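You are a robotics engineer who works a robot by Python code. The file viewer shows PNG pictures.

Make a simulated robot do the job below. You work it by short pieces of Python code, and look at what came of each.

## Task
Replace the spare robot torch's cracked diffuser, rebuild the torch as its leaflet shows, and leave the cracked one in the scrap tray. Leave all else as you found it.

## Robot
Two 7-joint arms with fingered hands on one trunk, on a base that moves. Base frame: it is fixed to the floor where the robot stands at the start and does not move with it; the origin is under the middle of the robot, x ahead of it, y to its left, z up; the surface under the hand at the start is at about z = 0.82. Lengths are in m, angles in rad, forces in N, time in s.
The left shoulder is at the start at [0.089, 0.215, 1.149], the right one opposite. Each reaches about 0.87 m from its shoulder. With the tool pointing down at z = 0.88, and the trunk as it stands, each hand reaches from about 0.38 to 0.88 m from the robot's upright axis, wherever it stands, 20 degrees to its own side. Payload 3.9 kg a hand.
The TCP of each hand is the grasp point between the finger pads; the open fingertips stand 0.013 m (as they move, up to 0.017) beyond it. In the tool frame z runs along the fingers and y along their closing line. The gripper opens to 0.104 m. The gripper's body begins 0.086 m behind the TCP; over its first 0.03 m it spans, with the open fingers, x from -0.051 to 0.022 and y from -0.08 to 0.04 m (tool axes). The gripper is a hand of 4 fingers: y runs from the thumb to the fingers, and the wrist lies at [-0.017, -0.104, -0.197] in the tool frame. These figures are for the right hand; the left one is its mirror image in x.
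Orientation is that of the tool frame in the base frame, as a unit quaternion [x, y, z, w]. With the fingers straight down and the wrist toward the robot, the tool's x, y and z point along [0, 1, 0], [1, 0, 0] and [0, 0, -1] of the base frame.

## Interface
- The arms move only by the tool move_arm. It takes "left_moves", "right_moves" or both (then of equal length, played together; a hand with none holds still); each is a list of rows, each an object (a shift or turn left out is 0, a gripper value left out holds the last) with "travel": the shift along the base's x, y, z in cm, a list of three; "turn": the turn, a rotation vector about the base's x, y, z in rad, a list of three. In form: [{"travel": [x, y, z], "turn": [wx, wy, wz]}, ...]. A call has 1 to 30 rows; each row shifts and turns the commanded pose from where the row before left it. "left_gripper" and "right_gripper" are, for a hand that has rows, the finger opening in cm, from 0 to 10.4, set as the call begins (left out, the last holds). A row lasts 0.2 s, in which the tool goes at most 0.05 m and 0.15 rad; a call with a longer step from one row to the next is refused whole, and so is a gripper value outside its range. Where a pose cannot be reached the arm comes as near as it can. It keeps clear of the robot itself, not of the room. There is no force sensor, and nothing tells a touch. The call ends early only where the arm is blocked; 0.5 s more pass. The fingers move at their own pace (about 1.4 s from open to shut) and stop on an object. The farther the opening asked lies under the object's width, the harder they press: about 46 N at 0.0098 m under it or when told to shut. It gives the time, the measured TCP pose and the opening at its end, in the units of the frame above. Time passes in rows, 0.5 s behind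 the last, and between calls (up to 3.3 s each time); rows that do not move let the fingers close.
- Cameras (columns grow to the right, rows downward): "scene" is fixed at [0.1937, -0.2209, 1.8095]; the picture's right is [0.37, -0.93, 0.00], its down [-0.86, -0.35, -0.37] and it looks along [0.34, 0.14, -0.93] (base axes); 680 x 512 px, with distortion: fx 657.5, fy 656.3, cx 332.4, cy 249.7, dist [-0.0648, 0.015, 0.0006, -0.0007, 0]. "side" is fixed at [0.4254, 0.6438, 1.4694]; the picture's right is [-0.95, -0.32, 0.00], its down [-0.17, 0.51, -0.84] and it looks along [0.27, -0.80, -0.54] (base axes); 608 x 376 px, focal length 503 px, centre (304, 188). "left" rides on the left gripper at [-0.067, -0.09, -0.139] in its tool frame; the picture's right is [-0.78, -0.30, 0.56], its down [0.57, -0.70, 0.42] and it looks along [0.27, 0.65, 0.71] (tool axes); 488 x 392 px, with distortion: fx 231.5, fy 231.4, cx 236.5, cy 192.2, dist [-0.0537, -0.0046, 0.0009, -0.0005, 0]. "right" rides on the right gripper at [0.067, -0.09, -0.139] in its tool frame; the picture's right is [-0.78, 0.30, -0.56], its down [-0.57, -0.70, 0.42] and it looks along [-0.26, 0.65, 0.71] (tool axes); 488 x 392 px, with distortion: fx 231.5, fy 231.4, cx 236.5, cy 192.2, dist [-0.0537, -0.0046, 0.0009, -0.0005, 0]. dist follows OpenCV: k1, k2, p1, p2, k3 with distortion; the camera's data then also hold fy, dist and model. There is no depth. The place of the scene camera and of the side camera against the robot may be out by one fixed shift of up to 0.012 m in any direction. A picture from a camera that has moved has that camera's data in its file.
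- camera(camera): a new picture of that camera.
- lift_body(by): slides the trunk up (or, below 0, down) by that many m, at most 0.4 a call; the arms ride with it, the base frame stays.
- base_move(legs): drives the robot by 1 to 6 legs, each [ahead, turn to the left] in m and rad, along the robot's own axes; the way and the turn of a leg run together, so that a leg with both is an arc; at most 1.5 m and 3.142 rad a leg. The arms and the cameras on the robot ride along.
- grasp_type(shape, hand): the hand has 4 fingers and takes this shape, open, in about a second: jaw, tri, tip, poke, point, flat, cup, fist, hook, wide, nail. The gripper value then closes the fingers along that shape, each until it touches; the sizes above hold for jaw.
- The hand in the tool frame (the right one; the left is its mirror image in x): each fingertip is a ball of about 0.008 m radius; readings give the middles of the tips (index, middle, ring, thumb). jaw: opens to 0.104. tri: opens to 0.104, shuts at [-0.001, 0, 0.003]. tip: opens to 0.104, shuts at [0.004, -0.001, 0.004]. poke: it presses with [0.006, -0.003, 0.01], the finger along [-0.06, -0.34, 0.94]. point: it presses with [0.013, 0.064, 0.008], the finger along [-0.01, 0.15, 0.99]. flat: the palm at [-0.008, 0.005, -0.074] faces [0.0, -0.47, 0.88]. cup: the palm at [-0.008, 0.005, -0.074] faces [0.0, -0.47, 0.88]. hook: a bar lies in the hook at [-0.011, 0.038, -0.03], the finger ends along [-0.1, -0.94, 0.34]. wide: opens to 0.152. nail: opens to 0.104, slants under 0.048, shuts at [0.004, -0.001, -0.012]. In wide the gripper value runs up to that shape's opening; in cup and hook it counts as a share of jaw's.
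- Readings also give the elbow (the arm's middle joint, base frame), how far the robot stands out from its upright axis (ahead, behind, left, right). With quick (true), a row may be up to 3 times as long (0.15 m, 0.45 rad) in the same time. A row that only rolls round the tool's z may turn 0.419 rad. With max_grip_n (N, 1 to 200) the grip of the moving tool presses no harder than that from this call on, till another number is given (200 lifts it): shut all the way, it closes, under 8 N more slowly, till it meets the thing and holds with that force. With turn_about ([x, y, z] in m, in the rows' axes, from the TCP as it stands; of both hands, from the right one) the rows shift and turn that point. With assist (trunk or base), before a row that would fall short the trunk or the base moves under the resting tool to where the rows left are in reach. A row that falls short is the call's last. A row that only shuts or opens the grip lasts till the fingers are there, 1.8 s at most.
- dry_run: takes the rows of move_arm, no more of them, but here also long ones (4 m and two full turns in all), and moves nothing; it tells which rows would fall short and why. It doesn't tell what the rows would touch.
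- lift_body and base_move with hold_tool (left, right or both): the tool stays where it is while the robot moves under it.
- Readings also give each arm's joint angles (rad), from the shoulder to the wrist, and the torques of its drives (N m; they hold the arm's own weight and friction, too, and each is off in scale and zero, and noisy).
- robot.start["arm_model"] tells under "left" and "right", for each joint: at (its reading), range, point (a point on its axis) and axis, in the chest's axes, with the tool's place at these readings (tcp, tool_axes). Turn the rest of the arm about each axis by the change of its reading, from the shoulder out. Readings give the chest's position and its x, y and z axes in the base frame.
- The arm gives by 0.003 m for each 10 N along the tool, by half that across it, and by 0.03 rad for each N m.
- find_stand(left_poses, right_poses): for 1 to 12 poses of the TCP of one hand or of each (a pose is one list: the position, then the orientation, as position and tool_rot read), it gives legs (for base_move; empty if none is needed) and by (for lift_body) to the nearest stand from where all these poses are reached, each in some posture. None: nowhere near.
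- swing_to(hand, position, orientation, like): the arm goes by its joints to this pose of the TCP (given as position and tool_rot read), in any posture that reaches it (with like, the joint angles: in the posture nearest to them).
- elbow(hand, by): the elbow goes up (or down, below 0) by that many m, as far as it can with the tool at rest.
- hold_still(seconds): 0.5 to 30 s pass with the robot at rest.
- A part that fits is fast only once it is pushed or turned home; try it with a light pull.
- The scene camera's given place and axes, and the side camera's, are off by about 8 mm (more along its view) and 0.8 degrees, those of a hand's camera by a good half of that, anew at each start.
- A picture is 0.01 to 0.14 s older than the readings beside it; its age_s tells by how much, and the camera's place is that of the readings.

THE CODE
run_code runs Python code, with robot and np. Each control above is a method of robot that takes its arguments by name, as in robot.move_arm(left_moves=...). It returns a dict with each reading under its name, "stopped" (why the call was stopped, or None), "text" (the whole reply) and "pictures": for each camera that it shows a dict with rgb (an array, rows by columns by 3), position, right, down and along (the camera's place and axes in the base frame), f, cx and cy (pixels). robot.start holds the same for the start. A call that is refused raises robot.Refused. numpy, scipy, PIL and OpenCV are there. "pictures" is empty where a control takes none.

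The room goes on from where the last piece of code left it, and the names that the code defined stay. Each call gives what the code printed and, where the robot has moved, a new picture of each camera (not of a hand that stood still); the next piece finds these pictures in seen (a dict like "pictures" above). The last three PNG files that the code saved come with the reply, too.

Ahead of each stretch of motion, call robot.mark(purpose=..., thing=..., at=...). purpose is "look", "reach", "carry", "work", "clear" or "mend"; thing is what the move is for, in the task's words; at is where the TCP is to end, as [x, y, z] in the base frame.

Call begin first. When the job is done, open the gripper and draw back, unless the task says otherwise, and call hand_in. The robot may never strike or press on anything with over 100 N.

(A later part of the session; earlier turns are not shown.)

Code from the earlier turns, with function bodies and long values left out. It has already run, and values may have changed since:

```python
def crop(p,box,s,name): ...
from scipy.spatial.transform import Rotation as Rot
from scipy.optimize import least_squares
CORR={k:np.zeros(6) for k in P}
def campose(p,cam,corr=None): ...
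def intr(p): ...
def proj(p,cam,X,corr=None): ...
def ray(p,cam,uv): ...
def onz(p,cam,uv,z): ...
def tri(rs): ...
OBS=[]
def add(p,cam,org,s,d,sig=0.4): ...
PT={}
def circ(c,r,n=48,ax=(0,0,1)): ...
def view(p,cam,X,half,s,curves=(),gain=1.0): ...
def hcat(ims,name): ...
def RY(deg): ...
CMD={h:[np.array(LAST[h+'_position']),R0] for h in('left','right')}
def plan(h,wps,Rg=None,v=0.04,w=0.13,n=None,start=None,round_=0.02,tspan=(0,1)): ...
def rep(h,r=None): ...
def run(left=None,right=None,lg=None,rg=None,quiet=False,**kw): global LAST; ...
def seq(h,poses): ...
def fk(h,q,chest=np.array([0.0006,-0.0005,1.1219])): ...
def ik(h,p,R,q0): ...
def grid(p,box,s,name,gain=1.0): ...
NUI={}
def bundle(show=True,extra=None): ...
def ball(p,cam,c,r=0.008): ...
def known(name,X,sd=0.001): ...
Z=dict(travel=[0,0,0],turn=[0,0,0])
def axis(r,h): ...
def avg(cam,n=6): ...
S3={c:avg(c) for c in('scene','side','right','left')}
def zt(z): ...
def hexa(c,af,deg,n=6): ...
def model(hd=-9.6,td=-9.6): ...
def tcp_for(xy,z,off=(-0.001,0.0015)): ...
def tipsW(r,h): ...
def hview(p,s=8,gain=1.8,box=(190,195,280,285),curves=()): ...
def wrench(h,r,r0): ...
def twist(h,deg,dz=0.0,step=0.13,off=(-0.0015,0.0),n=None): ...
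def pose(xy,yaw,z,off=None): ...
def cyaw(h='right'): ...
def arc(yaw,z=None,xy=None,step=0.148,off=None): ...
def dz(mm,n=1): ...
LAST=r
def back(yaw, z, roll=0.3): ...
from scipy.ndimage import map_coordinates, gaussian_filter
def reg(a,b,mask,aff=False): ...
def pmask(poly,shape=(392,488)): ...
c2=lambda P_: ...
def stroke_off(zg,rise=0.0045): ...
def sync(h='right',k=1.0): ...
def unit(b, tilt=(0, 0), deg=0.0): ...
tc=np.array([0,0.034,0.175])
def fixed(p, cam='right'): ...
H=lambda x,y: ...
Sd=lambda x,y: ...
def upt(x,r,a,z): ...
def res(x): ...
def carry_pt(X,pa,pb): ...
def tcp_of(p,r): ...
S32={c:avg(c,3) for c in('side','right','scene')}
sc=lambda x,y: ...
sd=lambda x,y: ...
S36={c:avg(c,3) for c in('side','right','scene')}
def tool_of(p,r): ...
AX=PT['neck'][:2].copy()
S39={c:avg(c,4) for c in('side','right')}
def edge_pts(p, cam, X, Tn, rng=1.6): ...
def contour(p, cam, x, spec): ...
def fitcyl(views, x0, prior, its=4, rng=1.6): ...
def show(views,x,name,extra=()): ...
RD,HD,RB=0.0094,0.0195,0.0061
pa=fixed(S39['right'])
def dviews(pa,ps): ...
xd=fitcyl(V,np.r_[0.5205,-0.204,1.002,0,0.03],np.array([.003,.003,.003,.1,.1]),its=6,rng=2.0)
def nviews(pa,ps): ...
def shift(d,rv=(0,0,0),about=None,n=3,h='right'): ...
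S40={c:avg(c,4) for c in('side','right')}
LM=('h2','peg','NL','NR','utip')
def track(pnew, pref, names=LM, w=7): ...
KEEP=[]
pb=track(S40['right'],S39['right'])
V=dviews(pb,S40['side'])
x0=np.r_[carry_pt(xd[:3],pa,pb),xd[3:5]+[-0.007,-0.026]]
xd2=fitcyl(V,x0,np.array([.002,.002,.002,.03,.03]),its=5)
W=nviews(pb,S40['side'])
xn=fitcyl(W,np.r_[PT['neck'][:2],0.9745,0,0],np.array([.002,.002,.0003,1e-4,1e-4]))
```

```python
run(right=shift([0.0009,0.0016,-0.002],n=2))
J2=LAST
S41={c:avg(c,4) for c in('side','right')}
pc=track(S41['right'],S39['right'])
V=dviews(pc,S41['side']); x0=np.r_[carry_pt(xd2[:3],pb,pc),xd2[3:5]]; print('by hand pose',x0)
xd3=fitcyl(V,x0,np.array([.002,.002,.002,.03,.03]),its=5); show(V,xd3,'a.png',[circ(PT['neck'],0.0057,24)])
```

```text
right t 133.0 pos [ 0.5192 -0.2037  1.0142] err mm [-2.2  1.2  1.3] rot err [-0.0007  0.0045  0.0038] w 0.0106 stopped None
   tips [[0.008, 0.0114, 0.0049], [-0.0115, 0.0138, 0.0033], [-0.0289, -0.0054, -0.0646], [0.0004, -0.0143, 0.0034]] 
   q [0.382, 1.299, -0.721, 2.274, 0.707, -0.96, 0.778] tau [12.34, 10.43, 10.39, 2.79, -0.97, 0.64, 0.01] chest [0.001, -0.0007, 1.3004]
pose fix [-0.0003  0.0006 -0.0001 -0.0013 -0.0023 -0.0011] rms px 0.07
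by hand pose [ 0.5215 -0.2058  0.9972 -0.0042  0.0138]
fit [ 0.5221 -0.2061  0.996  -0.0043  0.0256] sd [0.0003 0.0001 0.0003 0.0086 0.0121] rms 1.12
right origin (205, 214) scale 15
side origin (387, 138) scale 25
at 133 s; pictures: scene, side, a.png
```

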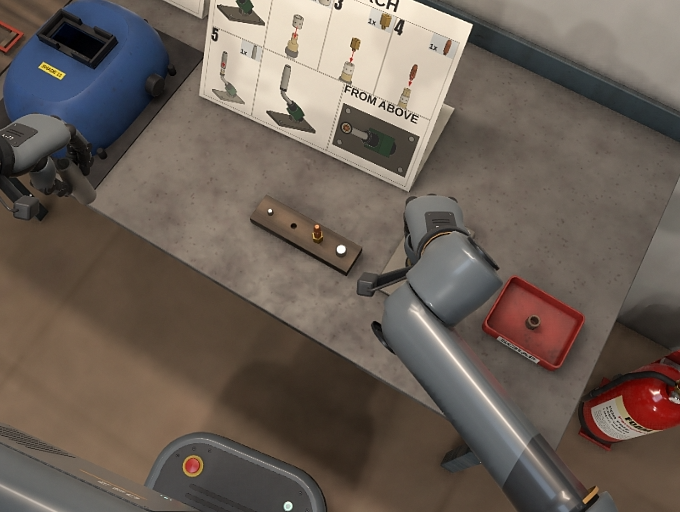

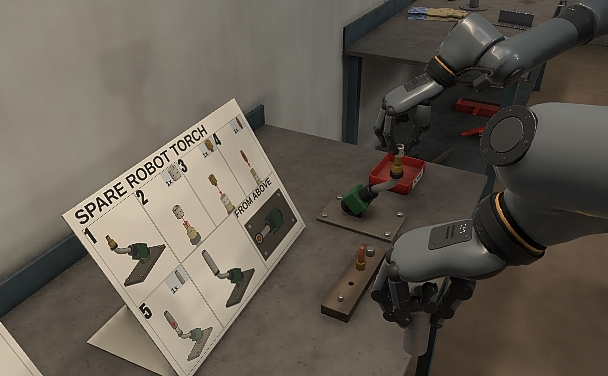

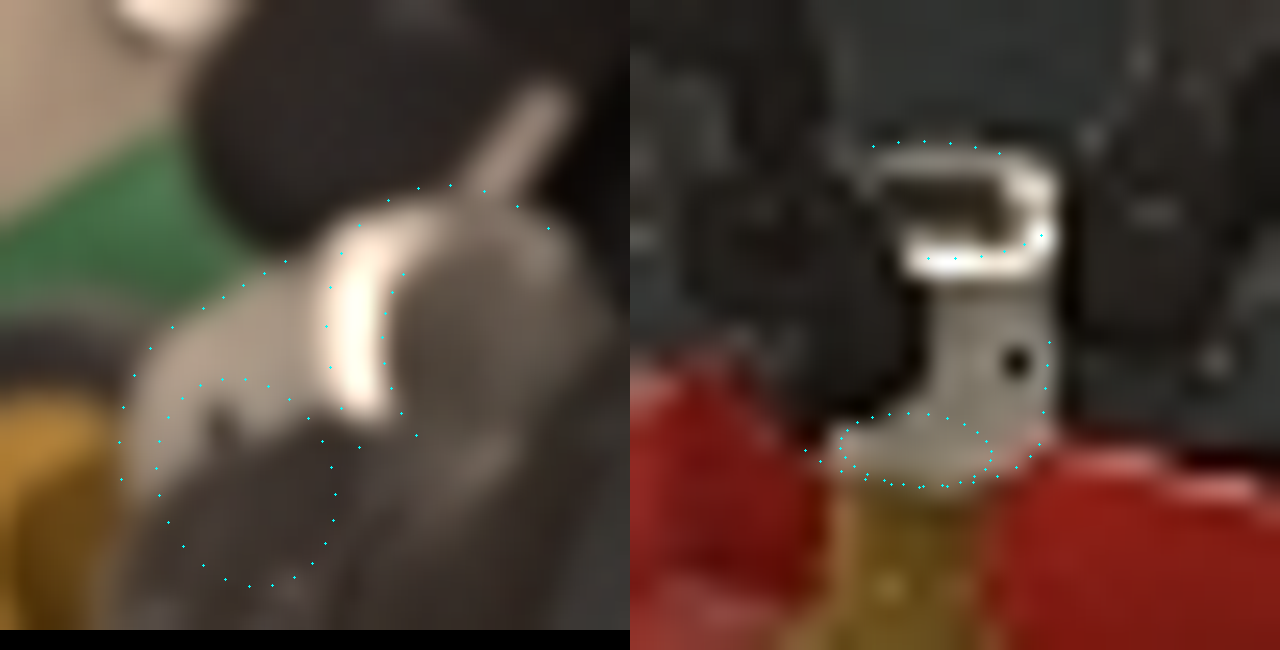

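```python
run(right=shift([0,0.0001,-0.006],n=4))
J3=LAST; wrench('right',J3,J2)
S42={c:avg(c,3) for c in('side','right')}
pd_=track(S42['right'],S39['right'])
V=dviews(pd_,S42['side']); x0=np.r_[carry_pt(xd3[:3],pc,pd_),xd3[3:5]]; print('by hand pose',x0)
xd4=fitcyl(V,x0,np.array([.002,.002,.002,.05,.05]),its=5); show(V,xd4,'a.png')
```

```text
right t 134.1 pos [ 0.5194 -0.2032  1.006 ] err mm [-2.   1.6 -0.9] rot err [-0.0019  0.0029  0.0065] w 0.0107 stopped None
   tips [[0.008, 0.0114, 0.0049], [-0.0111, 0.0142, 0.0044], [-0.0289, -0.0054, -0.0646], [0.0004, -0.0143, 0.0034]] 
   q [0.377, 1.288, -0.73, 2.262, 0.691, -0.951, 0.775] tau [12.54, 10.72, 10.43, 2.38, -0.99, 0.51, -0.01] chest [0.0008, -0.0006, 1.3004]
force by hand on thing [ 0.1 -0.6 -0.2] dtau [ 0.2   0.29  0.04 -0.41 -0.02 -0.13 -0.02]
pose fix [-0.0003  0.      0.0002 -0.0002 -0.0018  0.0002] rms px 0.06
by hand pose [ 0.5226 -0.2065  0.9897 -0.0043  0.0256]
fit [ 0.5225 -0.2058  0.9901  0.0253  0.0203] sd [0.0002 0.0001 0.0002 0.0097 0.0124] rms 1.06
right origin (205, 213) scale 15
side origin (386, 141) scale 25
at 134 s; pictures: scene, right, side, a.png
```

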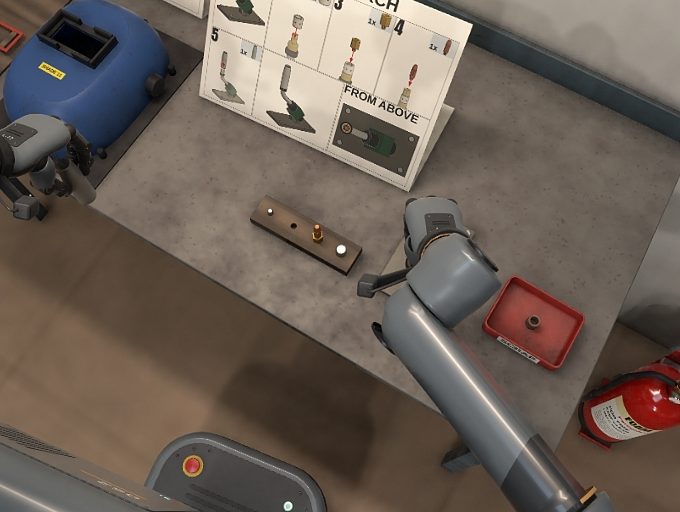

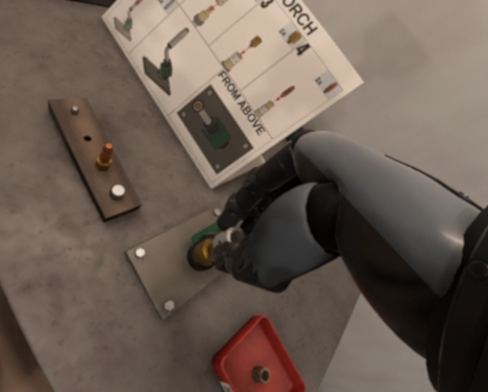

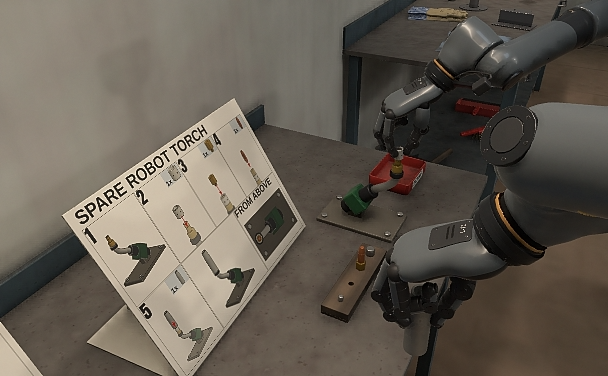

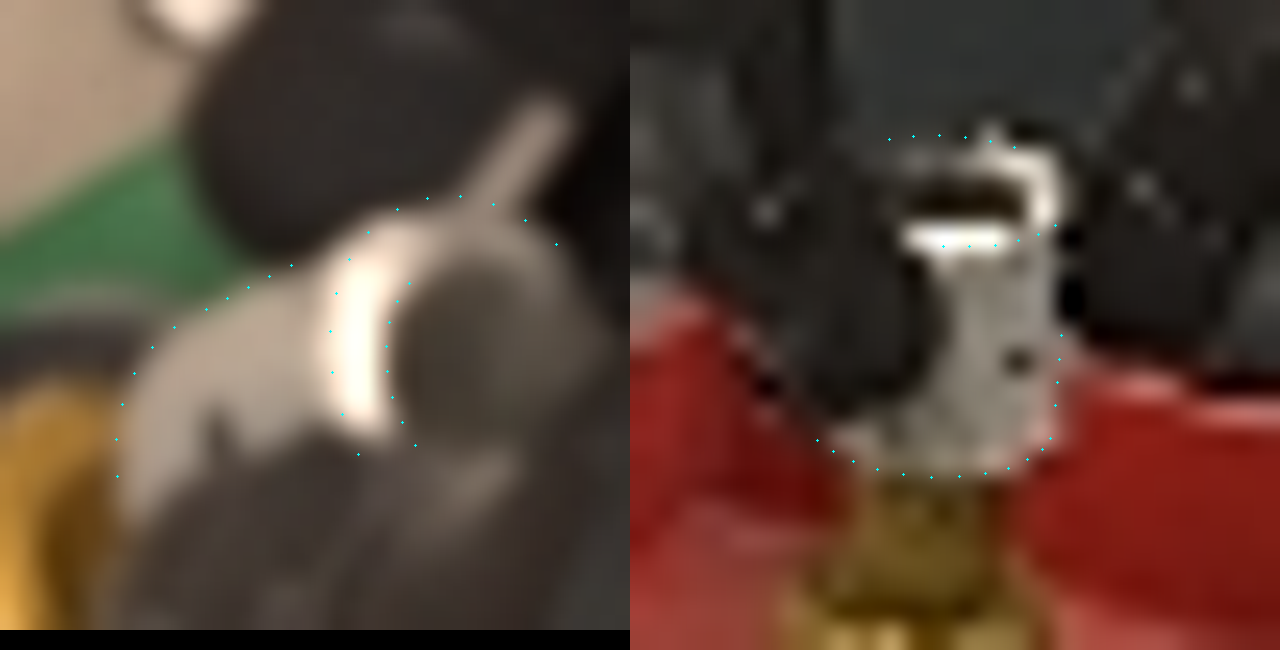

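```python
run(right=shift([-0.0008,0.0006,-0.0162],n=6))
J4=LAST; wrench('right',J4,J2)
S43={c:avg(c,3) for c in('side','right')}
pe=track(S43['right'],S39['right'])
V=dviews(pe,S43['side']); x0=np.r_[carry_pt(xd4[:3],pd_,pe),0,0]; print('by hand pose',x0)
xd5=fitcyl(V,x0,np.array([.002,.002,.002,.05,.05]),its=5); show(V,xd5,'a.png')
```

```text
right t 135.5 pos [ 0.5197 -0.2039  0.9932] err mm [-0.9  0.3  2.5] rot err [-0.0002  0.0017  0.0038] w 0.0107 stopped None
   tips [[0.008, 0.0114, 0.0049], [-0.0111, 0.0142, 0.0033], [-0.0289, -0.0054, -0.0646], [0.0004, -0.0143, 0.0034]] 
   q [0.358, 1.264, -0.749, 2.239, 0.646, -0.932, 0.777] tau [10.52, 10.16, 8.97, 2.1, -0.74, 0.44, 0.0] chest [0.0002, 0.0008, 1.3024]
force by hand on thing [ 1.1  0.3 -3.9] dtau [-1.82 -0.27 -1.42 -0.69  0.23 -0.2  -0.01]
pose fix [-0.0009  0.0009 -0.0006 -0.0017 -0.0041  0.0002] rms px 0.1
by hand pose [ 0.5226 -0.2056  0.9751  0.      0.    ]
fit [ 0.5219 -0.2058  0.976   0.013   0.0382] sd [0.0003 0.0002 0.0003 0.011  0.0153] rms 1.36
right origin (205, 213) scale 15
side origin (386, 147) scale 25
at 136 s; pictures: scene, right, side, a.png
```

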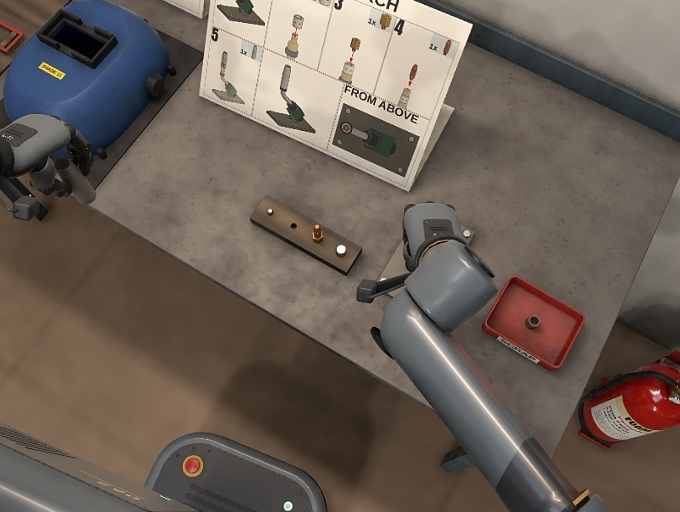

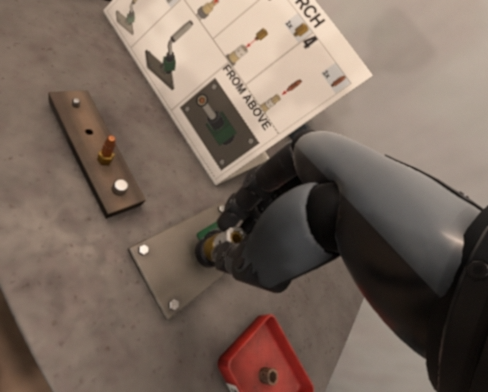

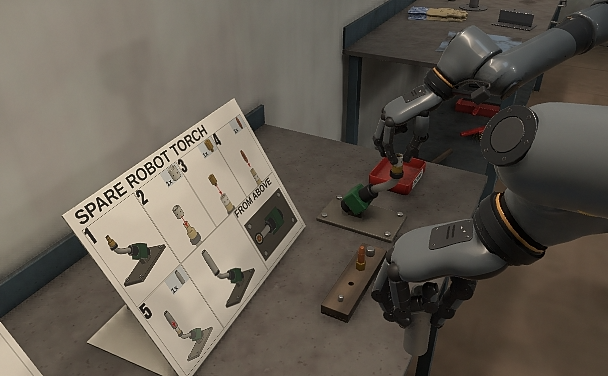

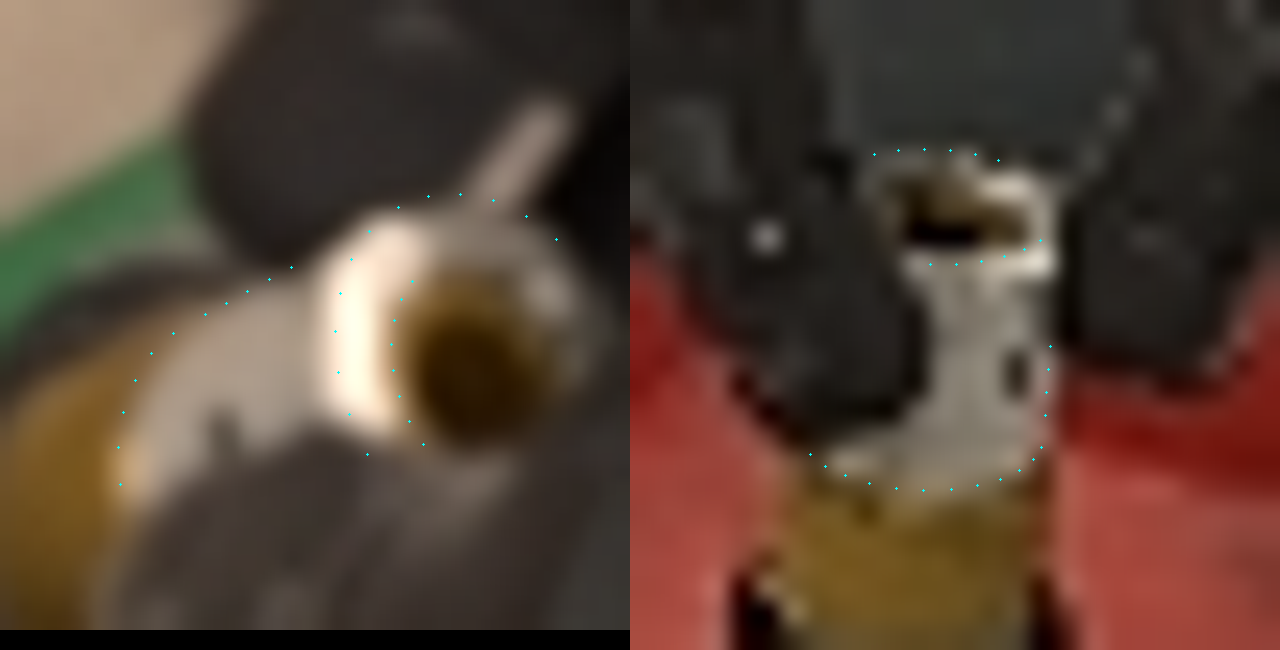

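```python
robot.mark(purpose="work",thing="new diffuser",at=list(LAST['right_position']))
run(right=dz(-2,2)); J5=LAST; wrench('right',J5,J2)
robot.mark(purpose="clear",thing="new diffuser",at=[0.52,-0.204,1.03])
run(right=dz(3.5)+[Z,Z],rg=3.3,max_grip_n=20)
J6=LAST
S44={c:avg(c,3) for c in('side','right')}
hcat([hview(s['right'],box=(190,205,260,275),s=10,gain=1.5) for s in(S32,S44)],'a.png')
hcat([view(s['side'],'side',zt(0.985),(12,14),26,gain=1.6) for s in(S32,S44)],'b.png')
```

```text
right t 136.2 pos [ 0.5195 -0.2029  0.9926] err mm [-1.1  1.3  3.9] rot err [-0.0013  0.0001  0.0049] w 0.0111 stopped None
   tips [[0.008, 0.0114, 0.0049], [-0.0111, 0.0142, 0.0033], [-0.0289, -0.0054, -0.0646], [0.0004, -0.0143, 0.0034]] 
   q [0.354, 1.262, -0.75, 2.238, 0.639, -0.929, 0.778] tau [8.47, 10.88, 7.74, 2.38, -0.36, 0.23, -0.03] chest [-0.0002, 0.0011, 1.3024]
force by hand on thing [-0.9  0.2 -5.3] dtau [-3.87  0.45 -2.65 -0.41  0.61 -0.41 -0.04]
right t 137.2 pos [ 0.5193 -0.2024  0.9905] err mm [-1.3  1.8 -1.7] rot err [-0.0023  0.0057  0.0037] w 0.0274 stopped None
   tips [[0.0094, 0.0217, 0.0037], [-0.011, 0.0238, 0.0041], [-0.0299, -0.0059, -0.0599], [0.0001, -0.0227, 0.0032]] 
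   q [0.356, 1.26, -0.752, 2.238, 0.644, -0.932, 0.777] tau [12.81, 9.99, 10.44, 3.51, -0.88, 0.59, 0.01] chest [0.0019, 0.0002, 1.3023]
side origin (386, 146) scale 26
side origin (386, 146) scale 26
at 137 s; pictures: scene, right, side, a.png, b.png
```

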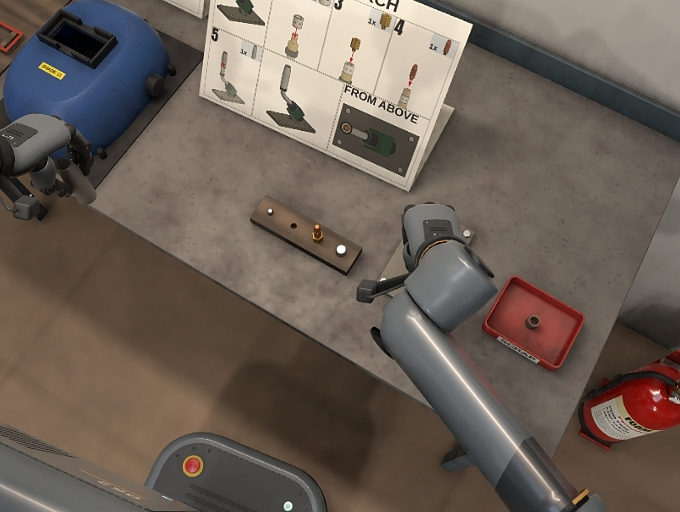

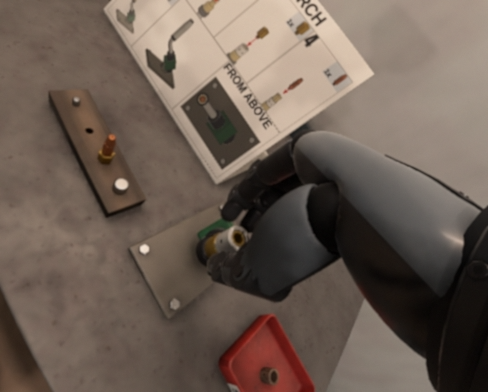

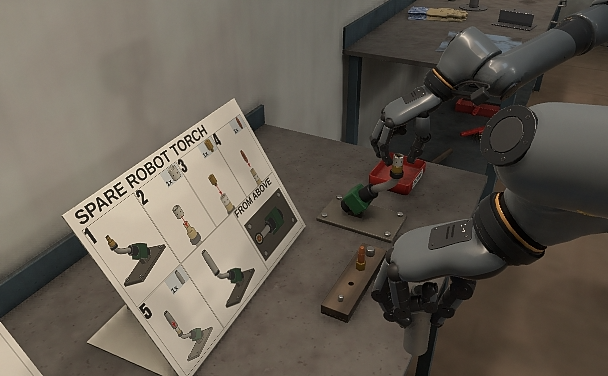

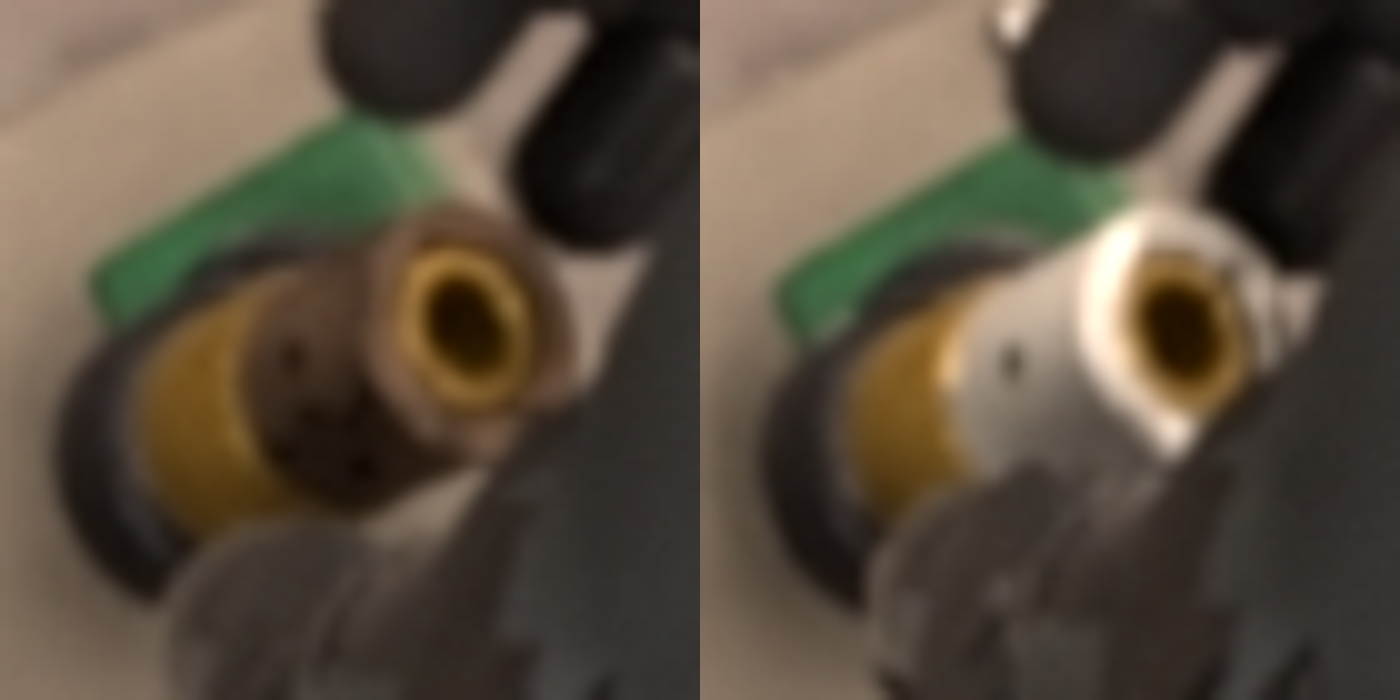

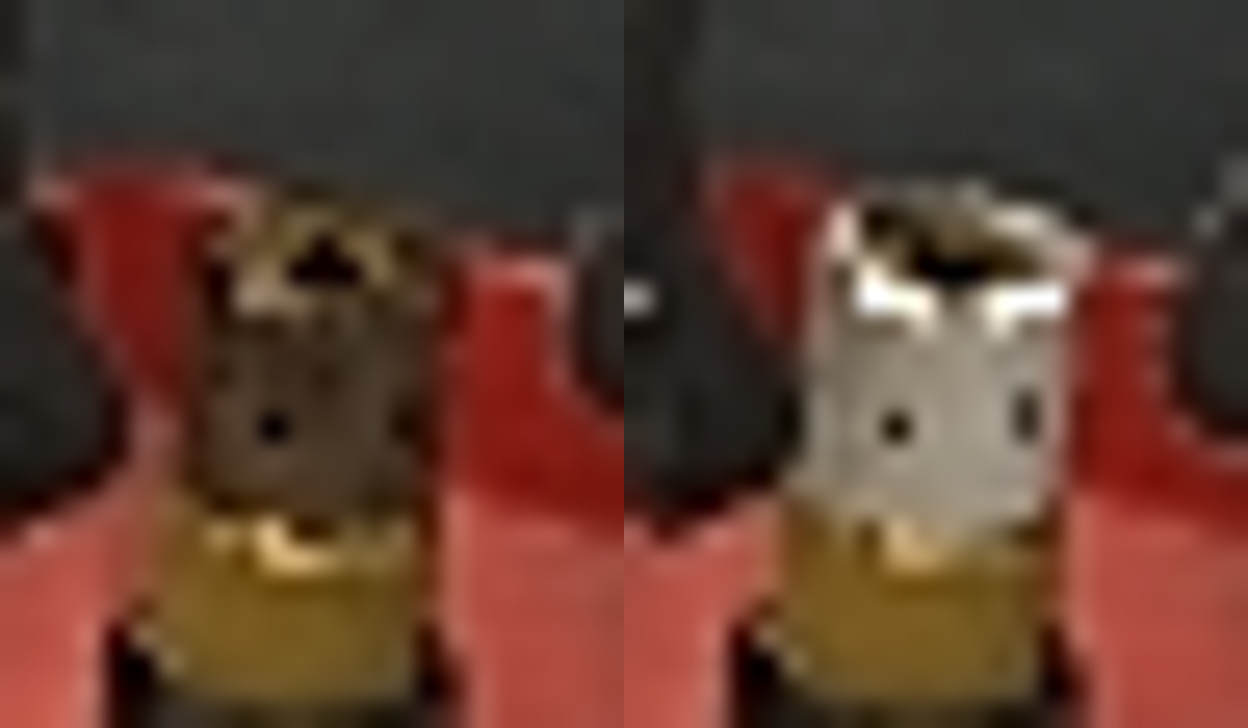

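```python
CMD['right'][0]=CMD['right'][0]+[-0.001,0.0012,-0.0003]
c=CMD['right'][0].copy(); YU=27; g=pose(PT['utip'],YU,0.8550,np.array([-0.002,0.0010,0]))
robot.mark(purpose="reach",thing="tip holder with contact tip",at=g.tolist())
r1=plan('right',[c+[0,0,0.05],np.r_[g[0]-0.003,g[1]-0.03,1.04],g+[0,0,0.09],g+[0,0,0.012]],RY(YU),v=0.033,round_=0.05,tspan=(0.15,0.7))
r2=plan('right',[g],n=3,start=[g+[0,0,0.012],RY(YU)])
run(right=r1+r2)
K0=LAST
S45={c:avg(c,3) for c in('side','right')}
print(Rot.from_quat(LAST['right_tool_rot']).inv().apply(np.r_[PT['utip'][:2],0.8422]-LAST['right_position']))
cv=unit(np.r_[PT['utip'][:2],0.8425],(0,0),-2)
hcat([hview(S45['right'],box=(195,205,265,265),s=13,gain=2.2,curves=cv),view(S45['side'],'side',PT['utip']-[0,0,0.025],(16,22),18,cv,gain=2.2)],'a.png')
grid(S45['right'],(140,115,360,392),4,'c.png',1.6)
```

```text
right t 140.8 pos [ 0.5478 -0.0442  0.8534] err mm [-0.6 -1.5 -1.6] rot err [-0.0034  0.0021  0.0057] w 0.0336 stopped None
   tips [[0.0094, 0.0234, 0.0044], [-0.0109, 0.0251, 0.0041], [-0.0303, -0.0074, -0.054], [-0.0004, -0.0256, 0.0024]] 
   q [0.564, 0.681, -1.131, 1.735, 0.339, -0.883, 0.824] tau [17.3, 3.66, 9.45, 5.6, -0.84, 0.58, -0.01] chest [0.0018, 0.0002, 1.3017]
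[-0.0009  0.0023  0.0112]
side origin (345, 236) scale 18
at 141 s; pictures: scene, right, side, a.png, c.png
```

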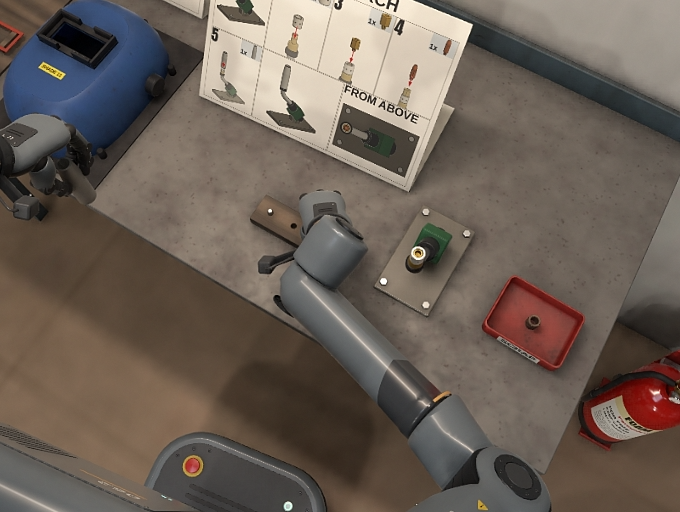

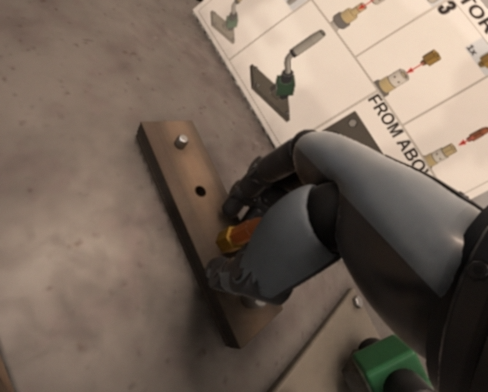

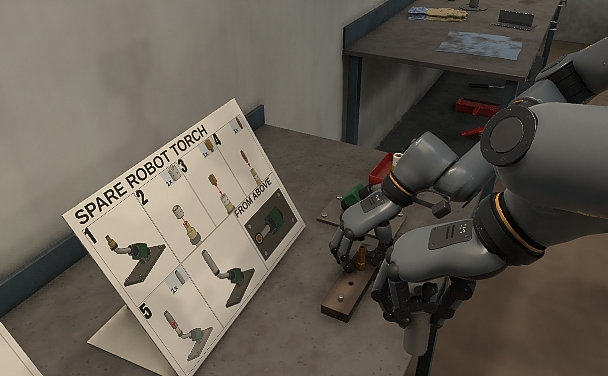

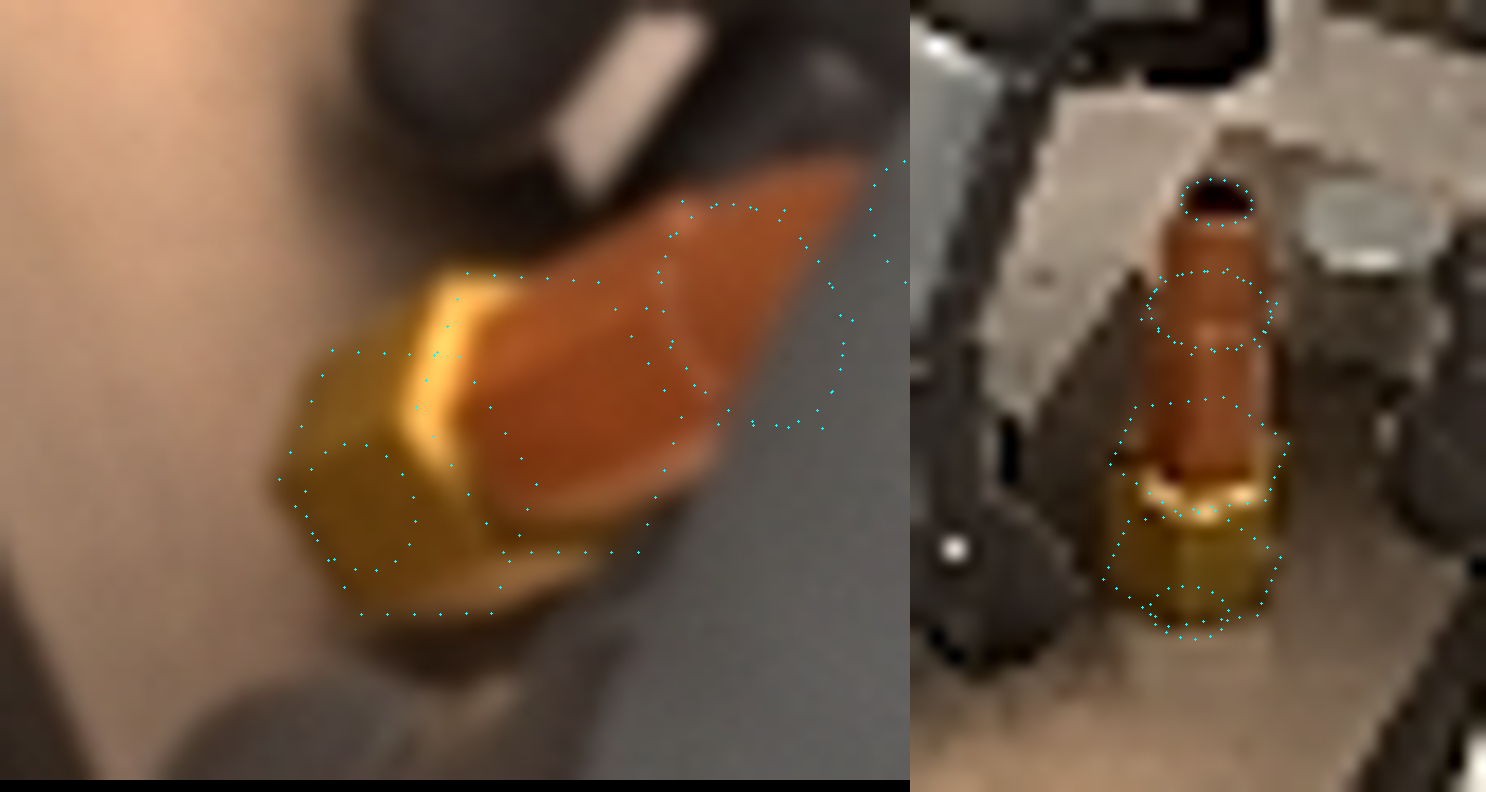

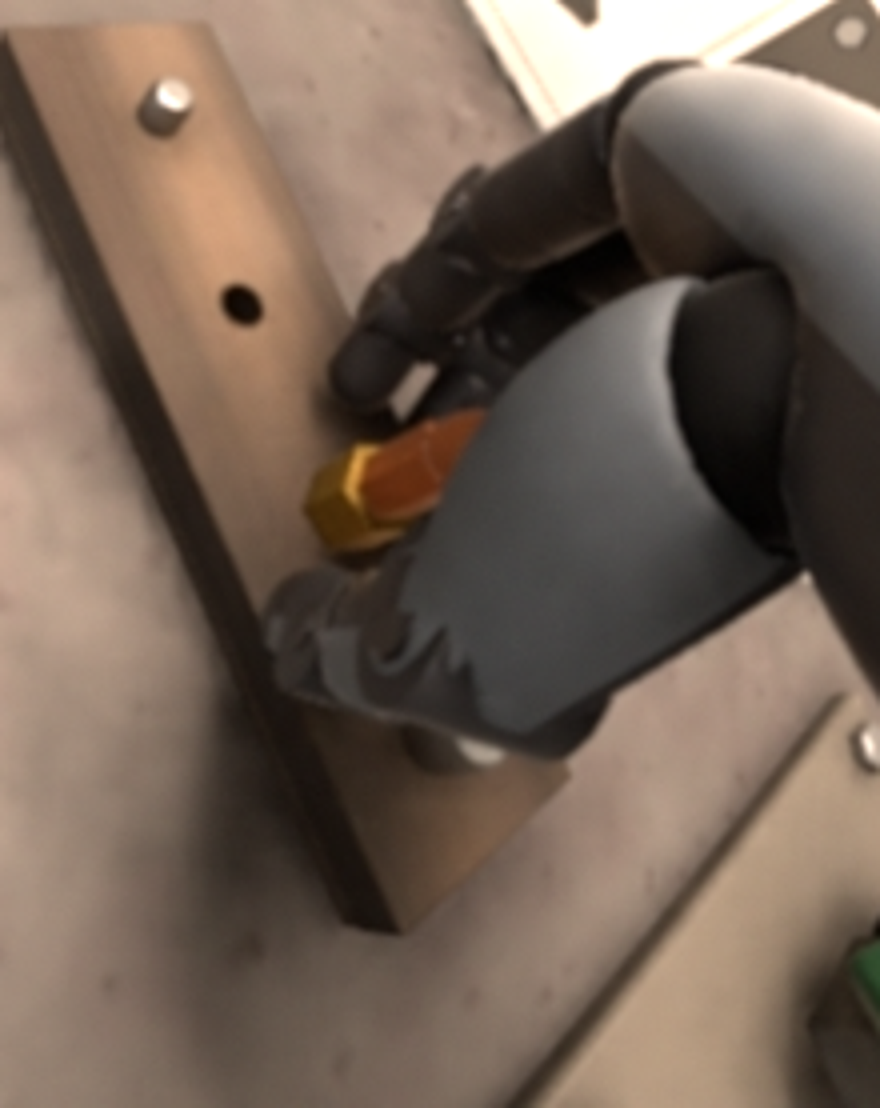

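```python
run(right=shift([0.0002,0.0018,0.0005],n=1),rg=2.6,quiet=True)
run(right=[Z],rg=0,max_grip_n=18)
K1=LAST; axis(LAST,'right')
S46={c:avg(c,3) for c in('side','right')}
hcat([hview(S46['right'],box=(195,205,265,265),s=13,gain=2.2),view(S46['side'],'side',PT['utip']-[0,0,0.025],(16,22),18,cv,gain=2.2)],'a.png')
```

```text
right t 143.4 pos [ 0.5475 -0.0407  0.8551] err mm [-1.1  0.2 -0.4] rot err [-0.0034  0.0021  0.0057] w 0.0076 stopped None
   tips [[0.0068, 0.0057, 0.0036], [-0.0107, 0.0079, 0.0041], [-0.03, -0.0075, -0.0596], [0.0004, -0.0178, 0.0025]] 
   q [0.565, 0.675, -1.131, 1.731, 0.337, -0.887, 0.824] tau [16.68, 4.29, 9.14, 5.6, -0.83, 0.46, 0.01] chest [0.0019, 0.0004, 1.3017]
axis in tool [-0.0033 -0.0042  0.0034] dia 0.0123 base [ 0.5453 -0.0456  0.8517]
side origin (345, 236) scale 18
at 143 s; pictures: scene, right, side, a.png
```

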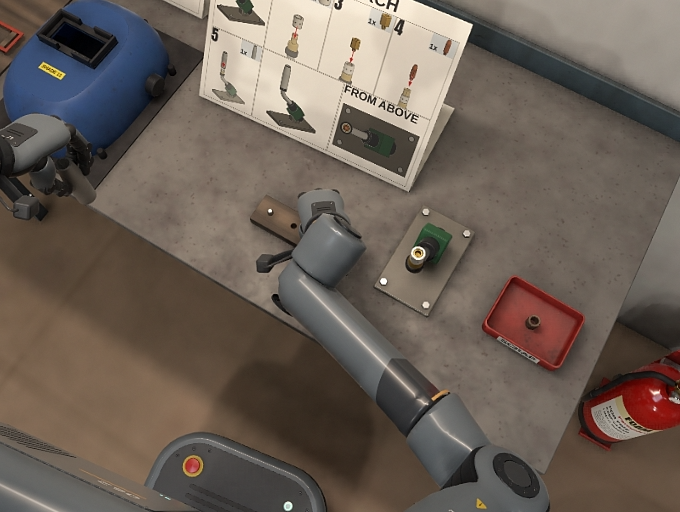

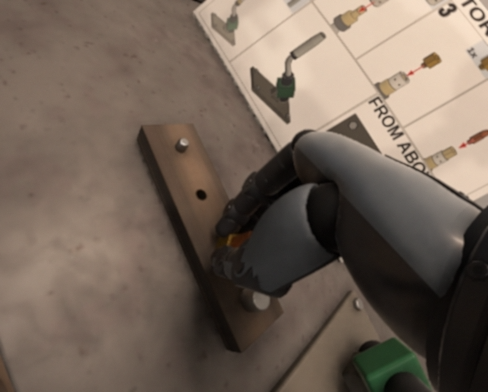

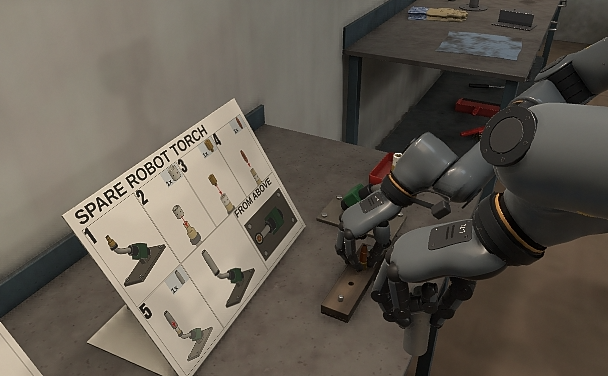

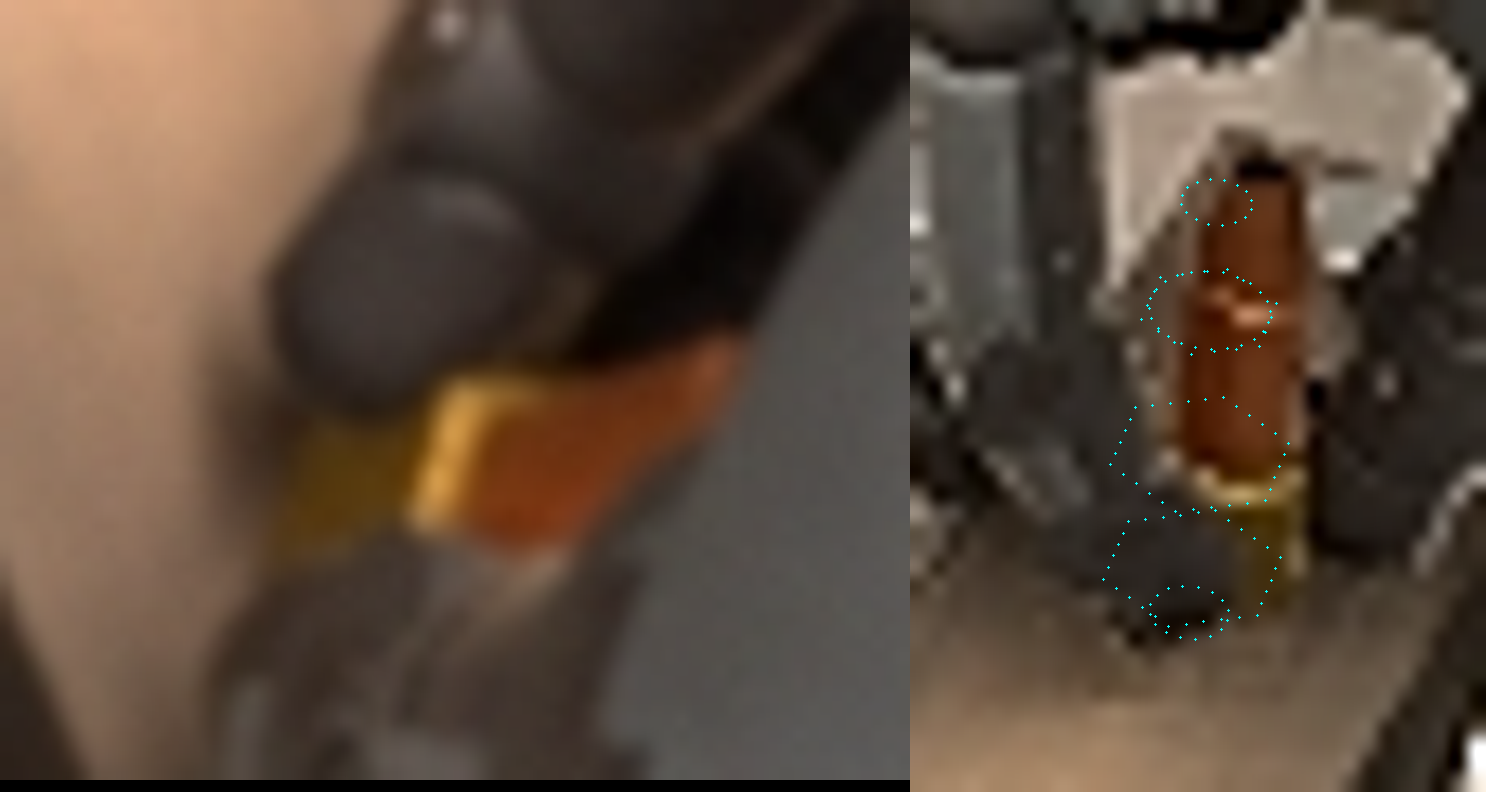

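```python
m=np.zeros((376,608),bool); m[292:324,318:356]=True
print('block shift in side',reg(S45['side'],S46['side'],m))
s47=avg('scene',3); m=np.zeros((512,680),bool); m[198:232,248:278]=True; print('in scene',reg(S39['scene'] if 'scene' in S39 else seen['scene'],s47,m))
hcat([view(s['side'],'side',PT['h2']+[0,0,0.01],(36,44),9,gain=2.0) for s in(S45,S46)],'a.png')
hcat([hview(s['right'],box=(130,115,290,360),s=4,gain=1.8) for s in(S45,S46)],'b.png')
hcat([view(s,'scene',PT['h2'],(60,40),6,gain=1.4) for s in(S36['scene'],s47)],'c.png')
```

```text
block shift in side [ 0.0064 -0.0022]
in scene [-0.0036 -0.0005]
side origin (315, 235) scale 9
side origin (315, 235) scale 9
scene origin (233, 185) scale 6
scene origin (233, 185) scale 6
at 143 s; pictures: a.png, b.png, c.png
```

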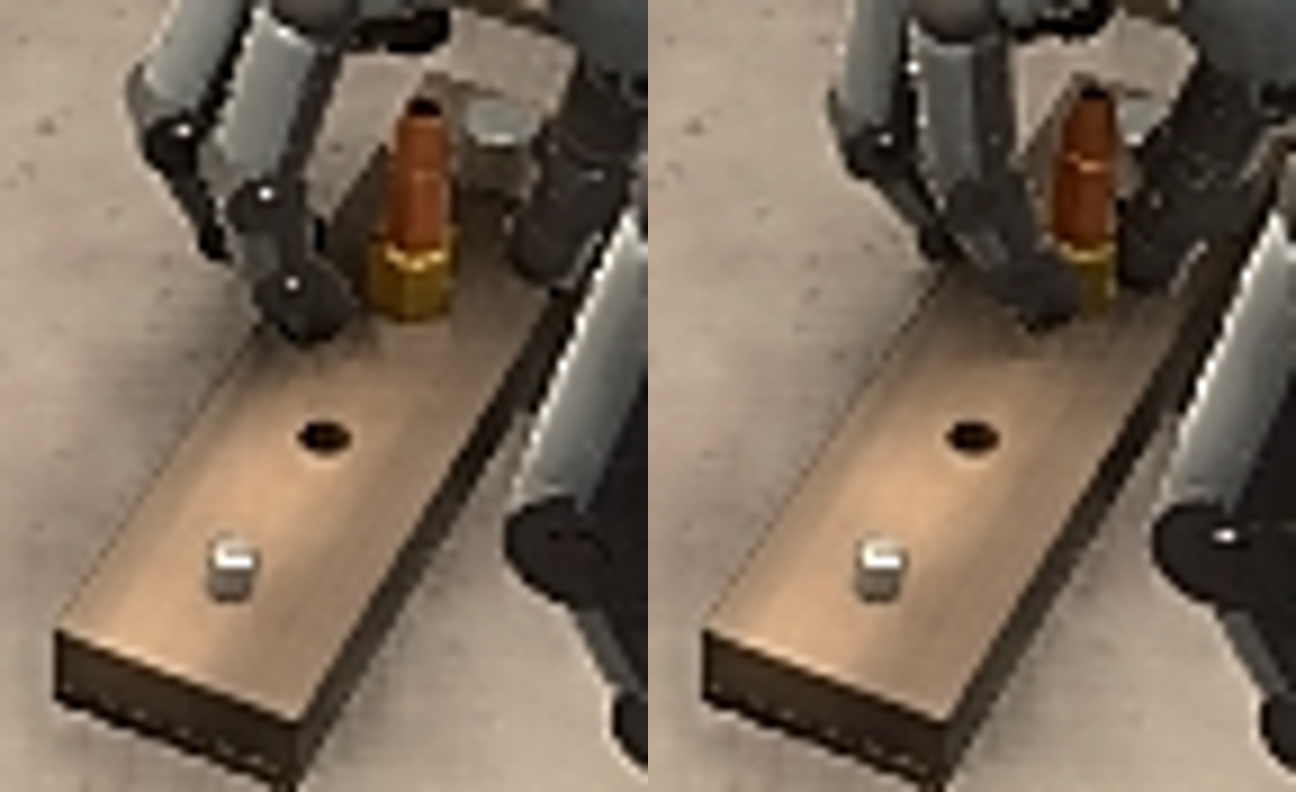

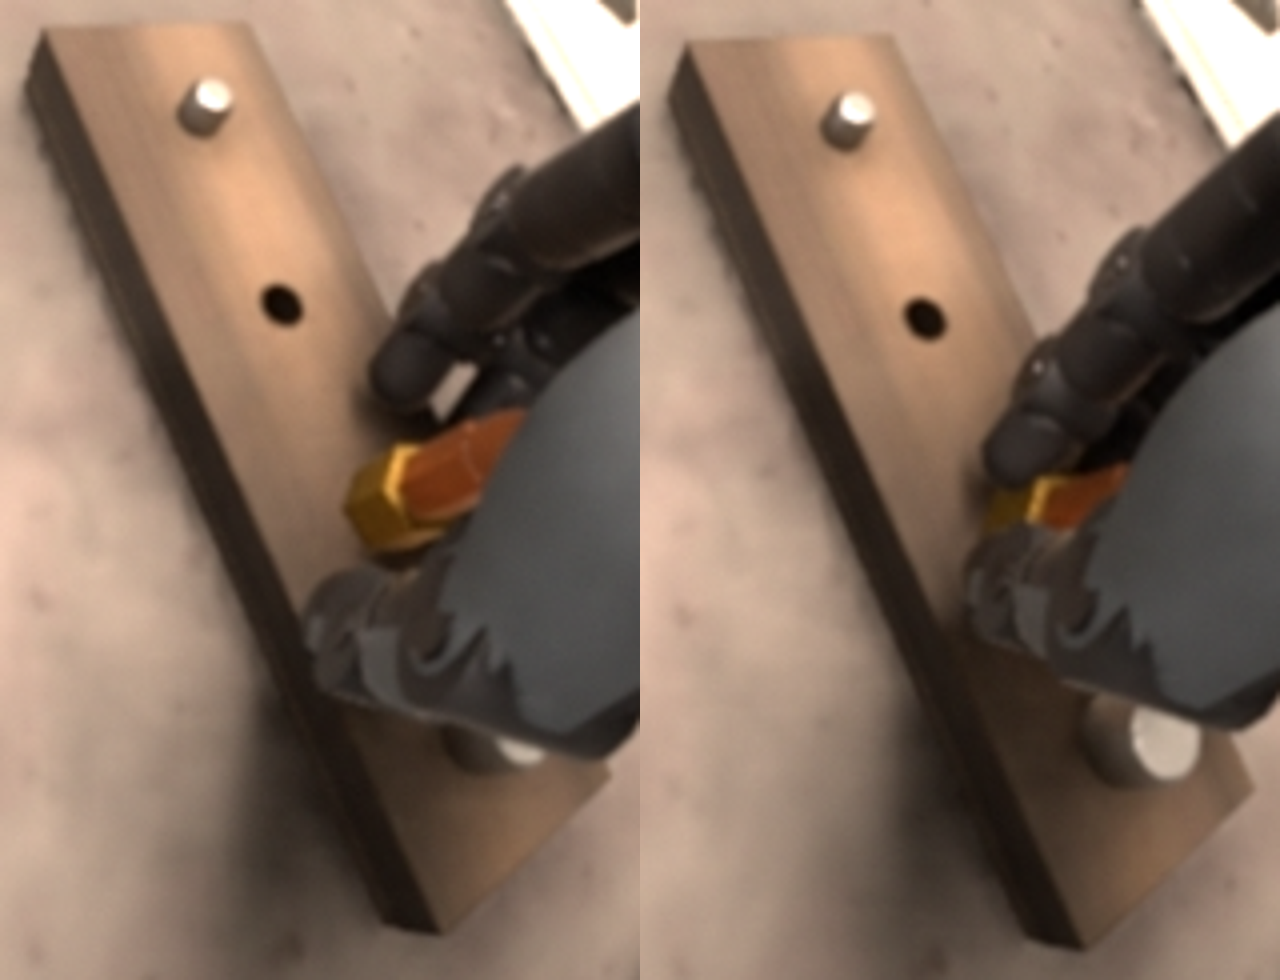

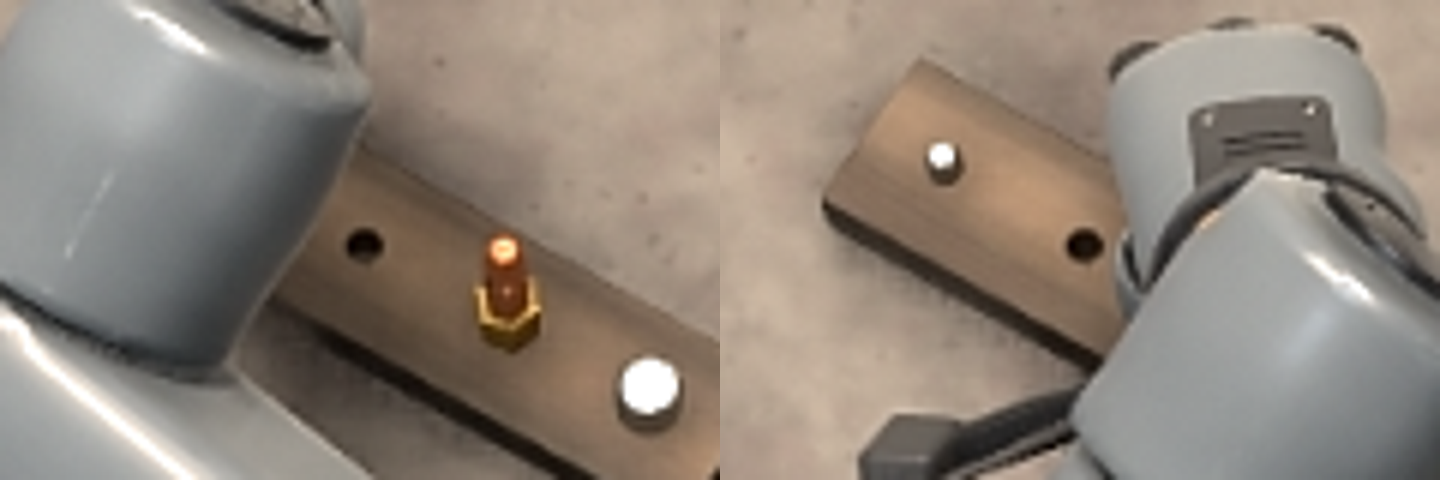

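```python
c=CMD['right'][0].copy(); g=pose(AX,YU,1.022,np.array([-0.002,-0.003,0]))+[0.0005,-0.0008,0]
robot.mark(purpose="carry",thing="tip holder with contact tip",at=(g-[0,0,0.012]).tolist())
r1=plan('right',[c+[0,0,0.012]],n=3)
r2=plan('right',[c+[0,0,0.16],np.r_[g[0]+0.008,g[1]+0.06,1.058],g+[0,0,0.025],g],start=[c+[0,0,0.012],RY(YU)],v=0.033,round_=0.06)
run(right=r1+r2+[Z])
L0=LAST; axis(LAST,'right')
S48={c:avg(c,4) for c in('side','right')}
pf=track(S48['right'],S39['right'],('h2','peg','NL','NR'))
cv=[circ(PT['neck'],0.0038,24),circ(PT['neck']+[0,0,0.0003],0.0094,24)]
hcat([hview(pf,box=(190,205,260,275),s=12,gain=1.8,curves=cv),view(S48['side'],'side',zt(1.02),(15,24),20,cv,gain=1.8)],'a.png')
```

```text
right t 146.8 pos [ 0.5247 -0.2039  1.0206] err mm [ 0.5 -0.4 -1.4] rot err [-0.0007  0.0027  0.0084] w 0.0059 stopped None
   tips [[0.0065, 0.0049, 0.0036], [-0.0107, 0.0079, 0.0041], [-0.0302, -0.0042, -0.0642], [0.0004, -0.0178, 0.0025]] 
   q [0.419, 1.311, -0.688, 2.241, 0.892, -0.929, 0.583] tau [14.45, 10.5, 10.8, 2.58, -0.9, 0.59, 0.03] chest [0.0021, 0.0003, 1.3018]
axis in tool [-0.004  -0.0045  0.0034] dia 0.0121 base [ 0.5226 -0.2095  1.0172]
pose fix [ 0.0008  0.0006 -0.0002 -0.0007  0.0008 -0.0026] rms px 0.07
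side origin (384, 119) scale 20
at 147 s; pictures: scene, right, side, a.png
```

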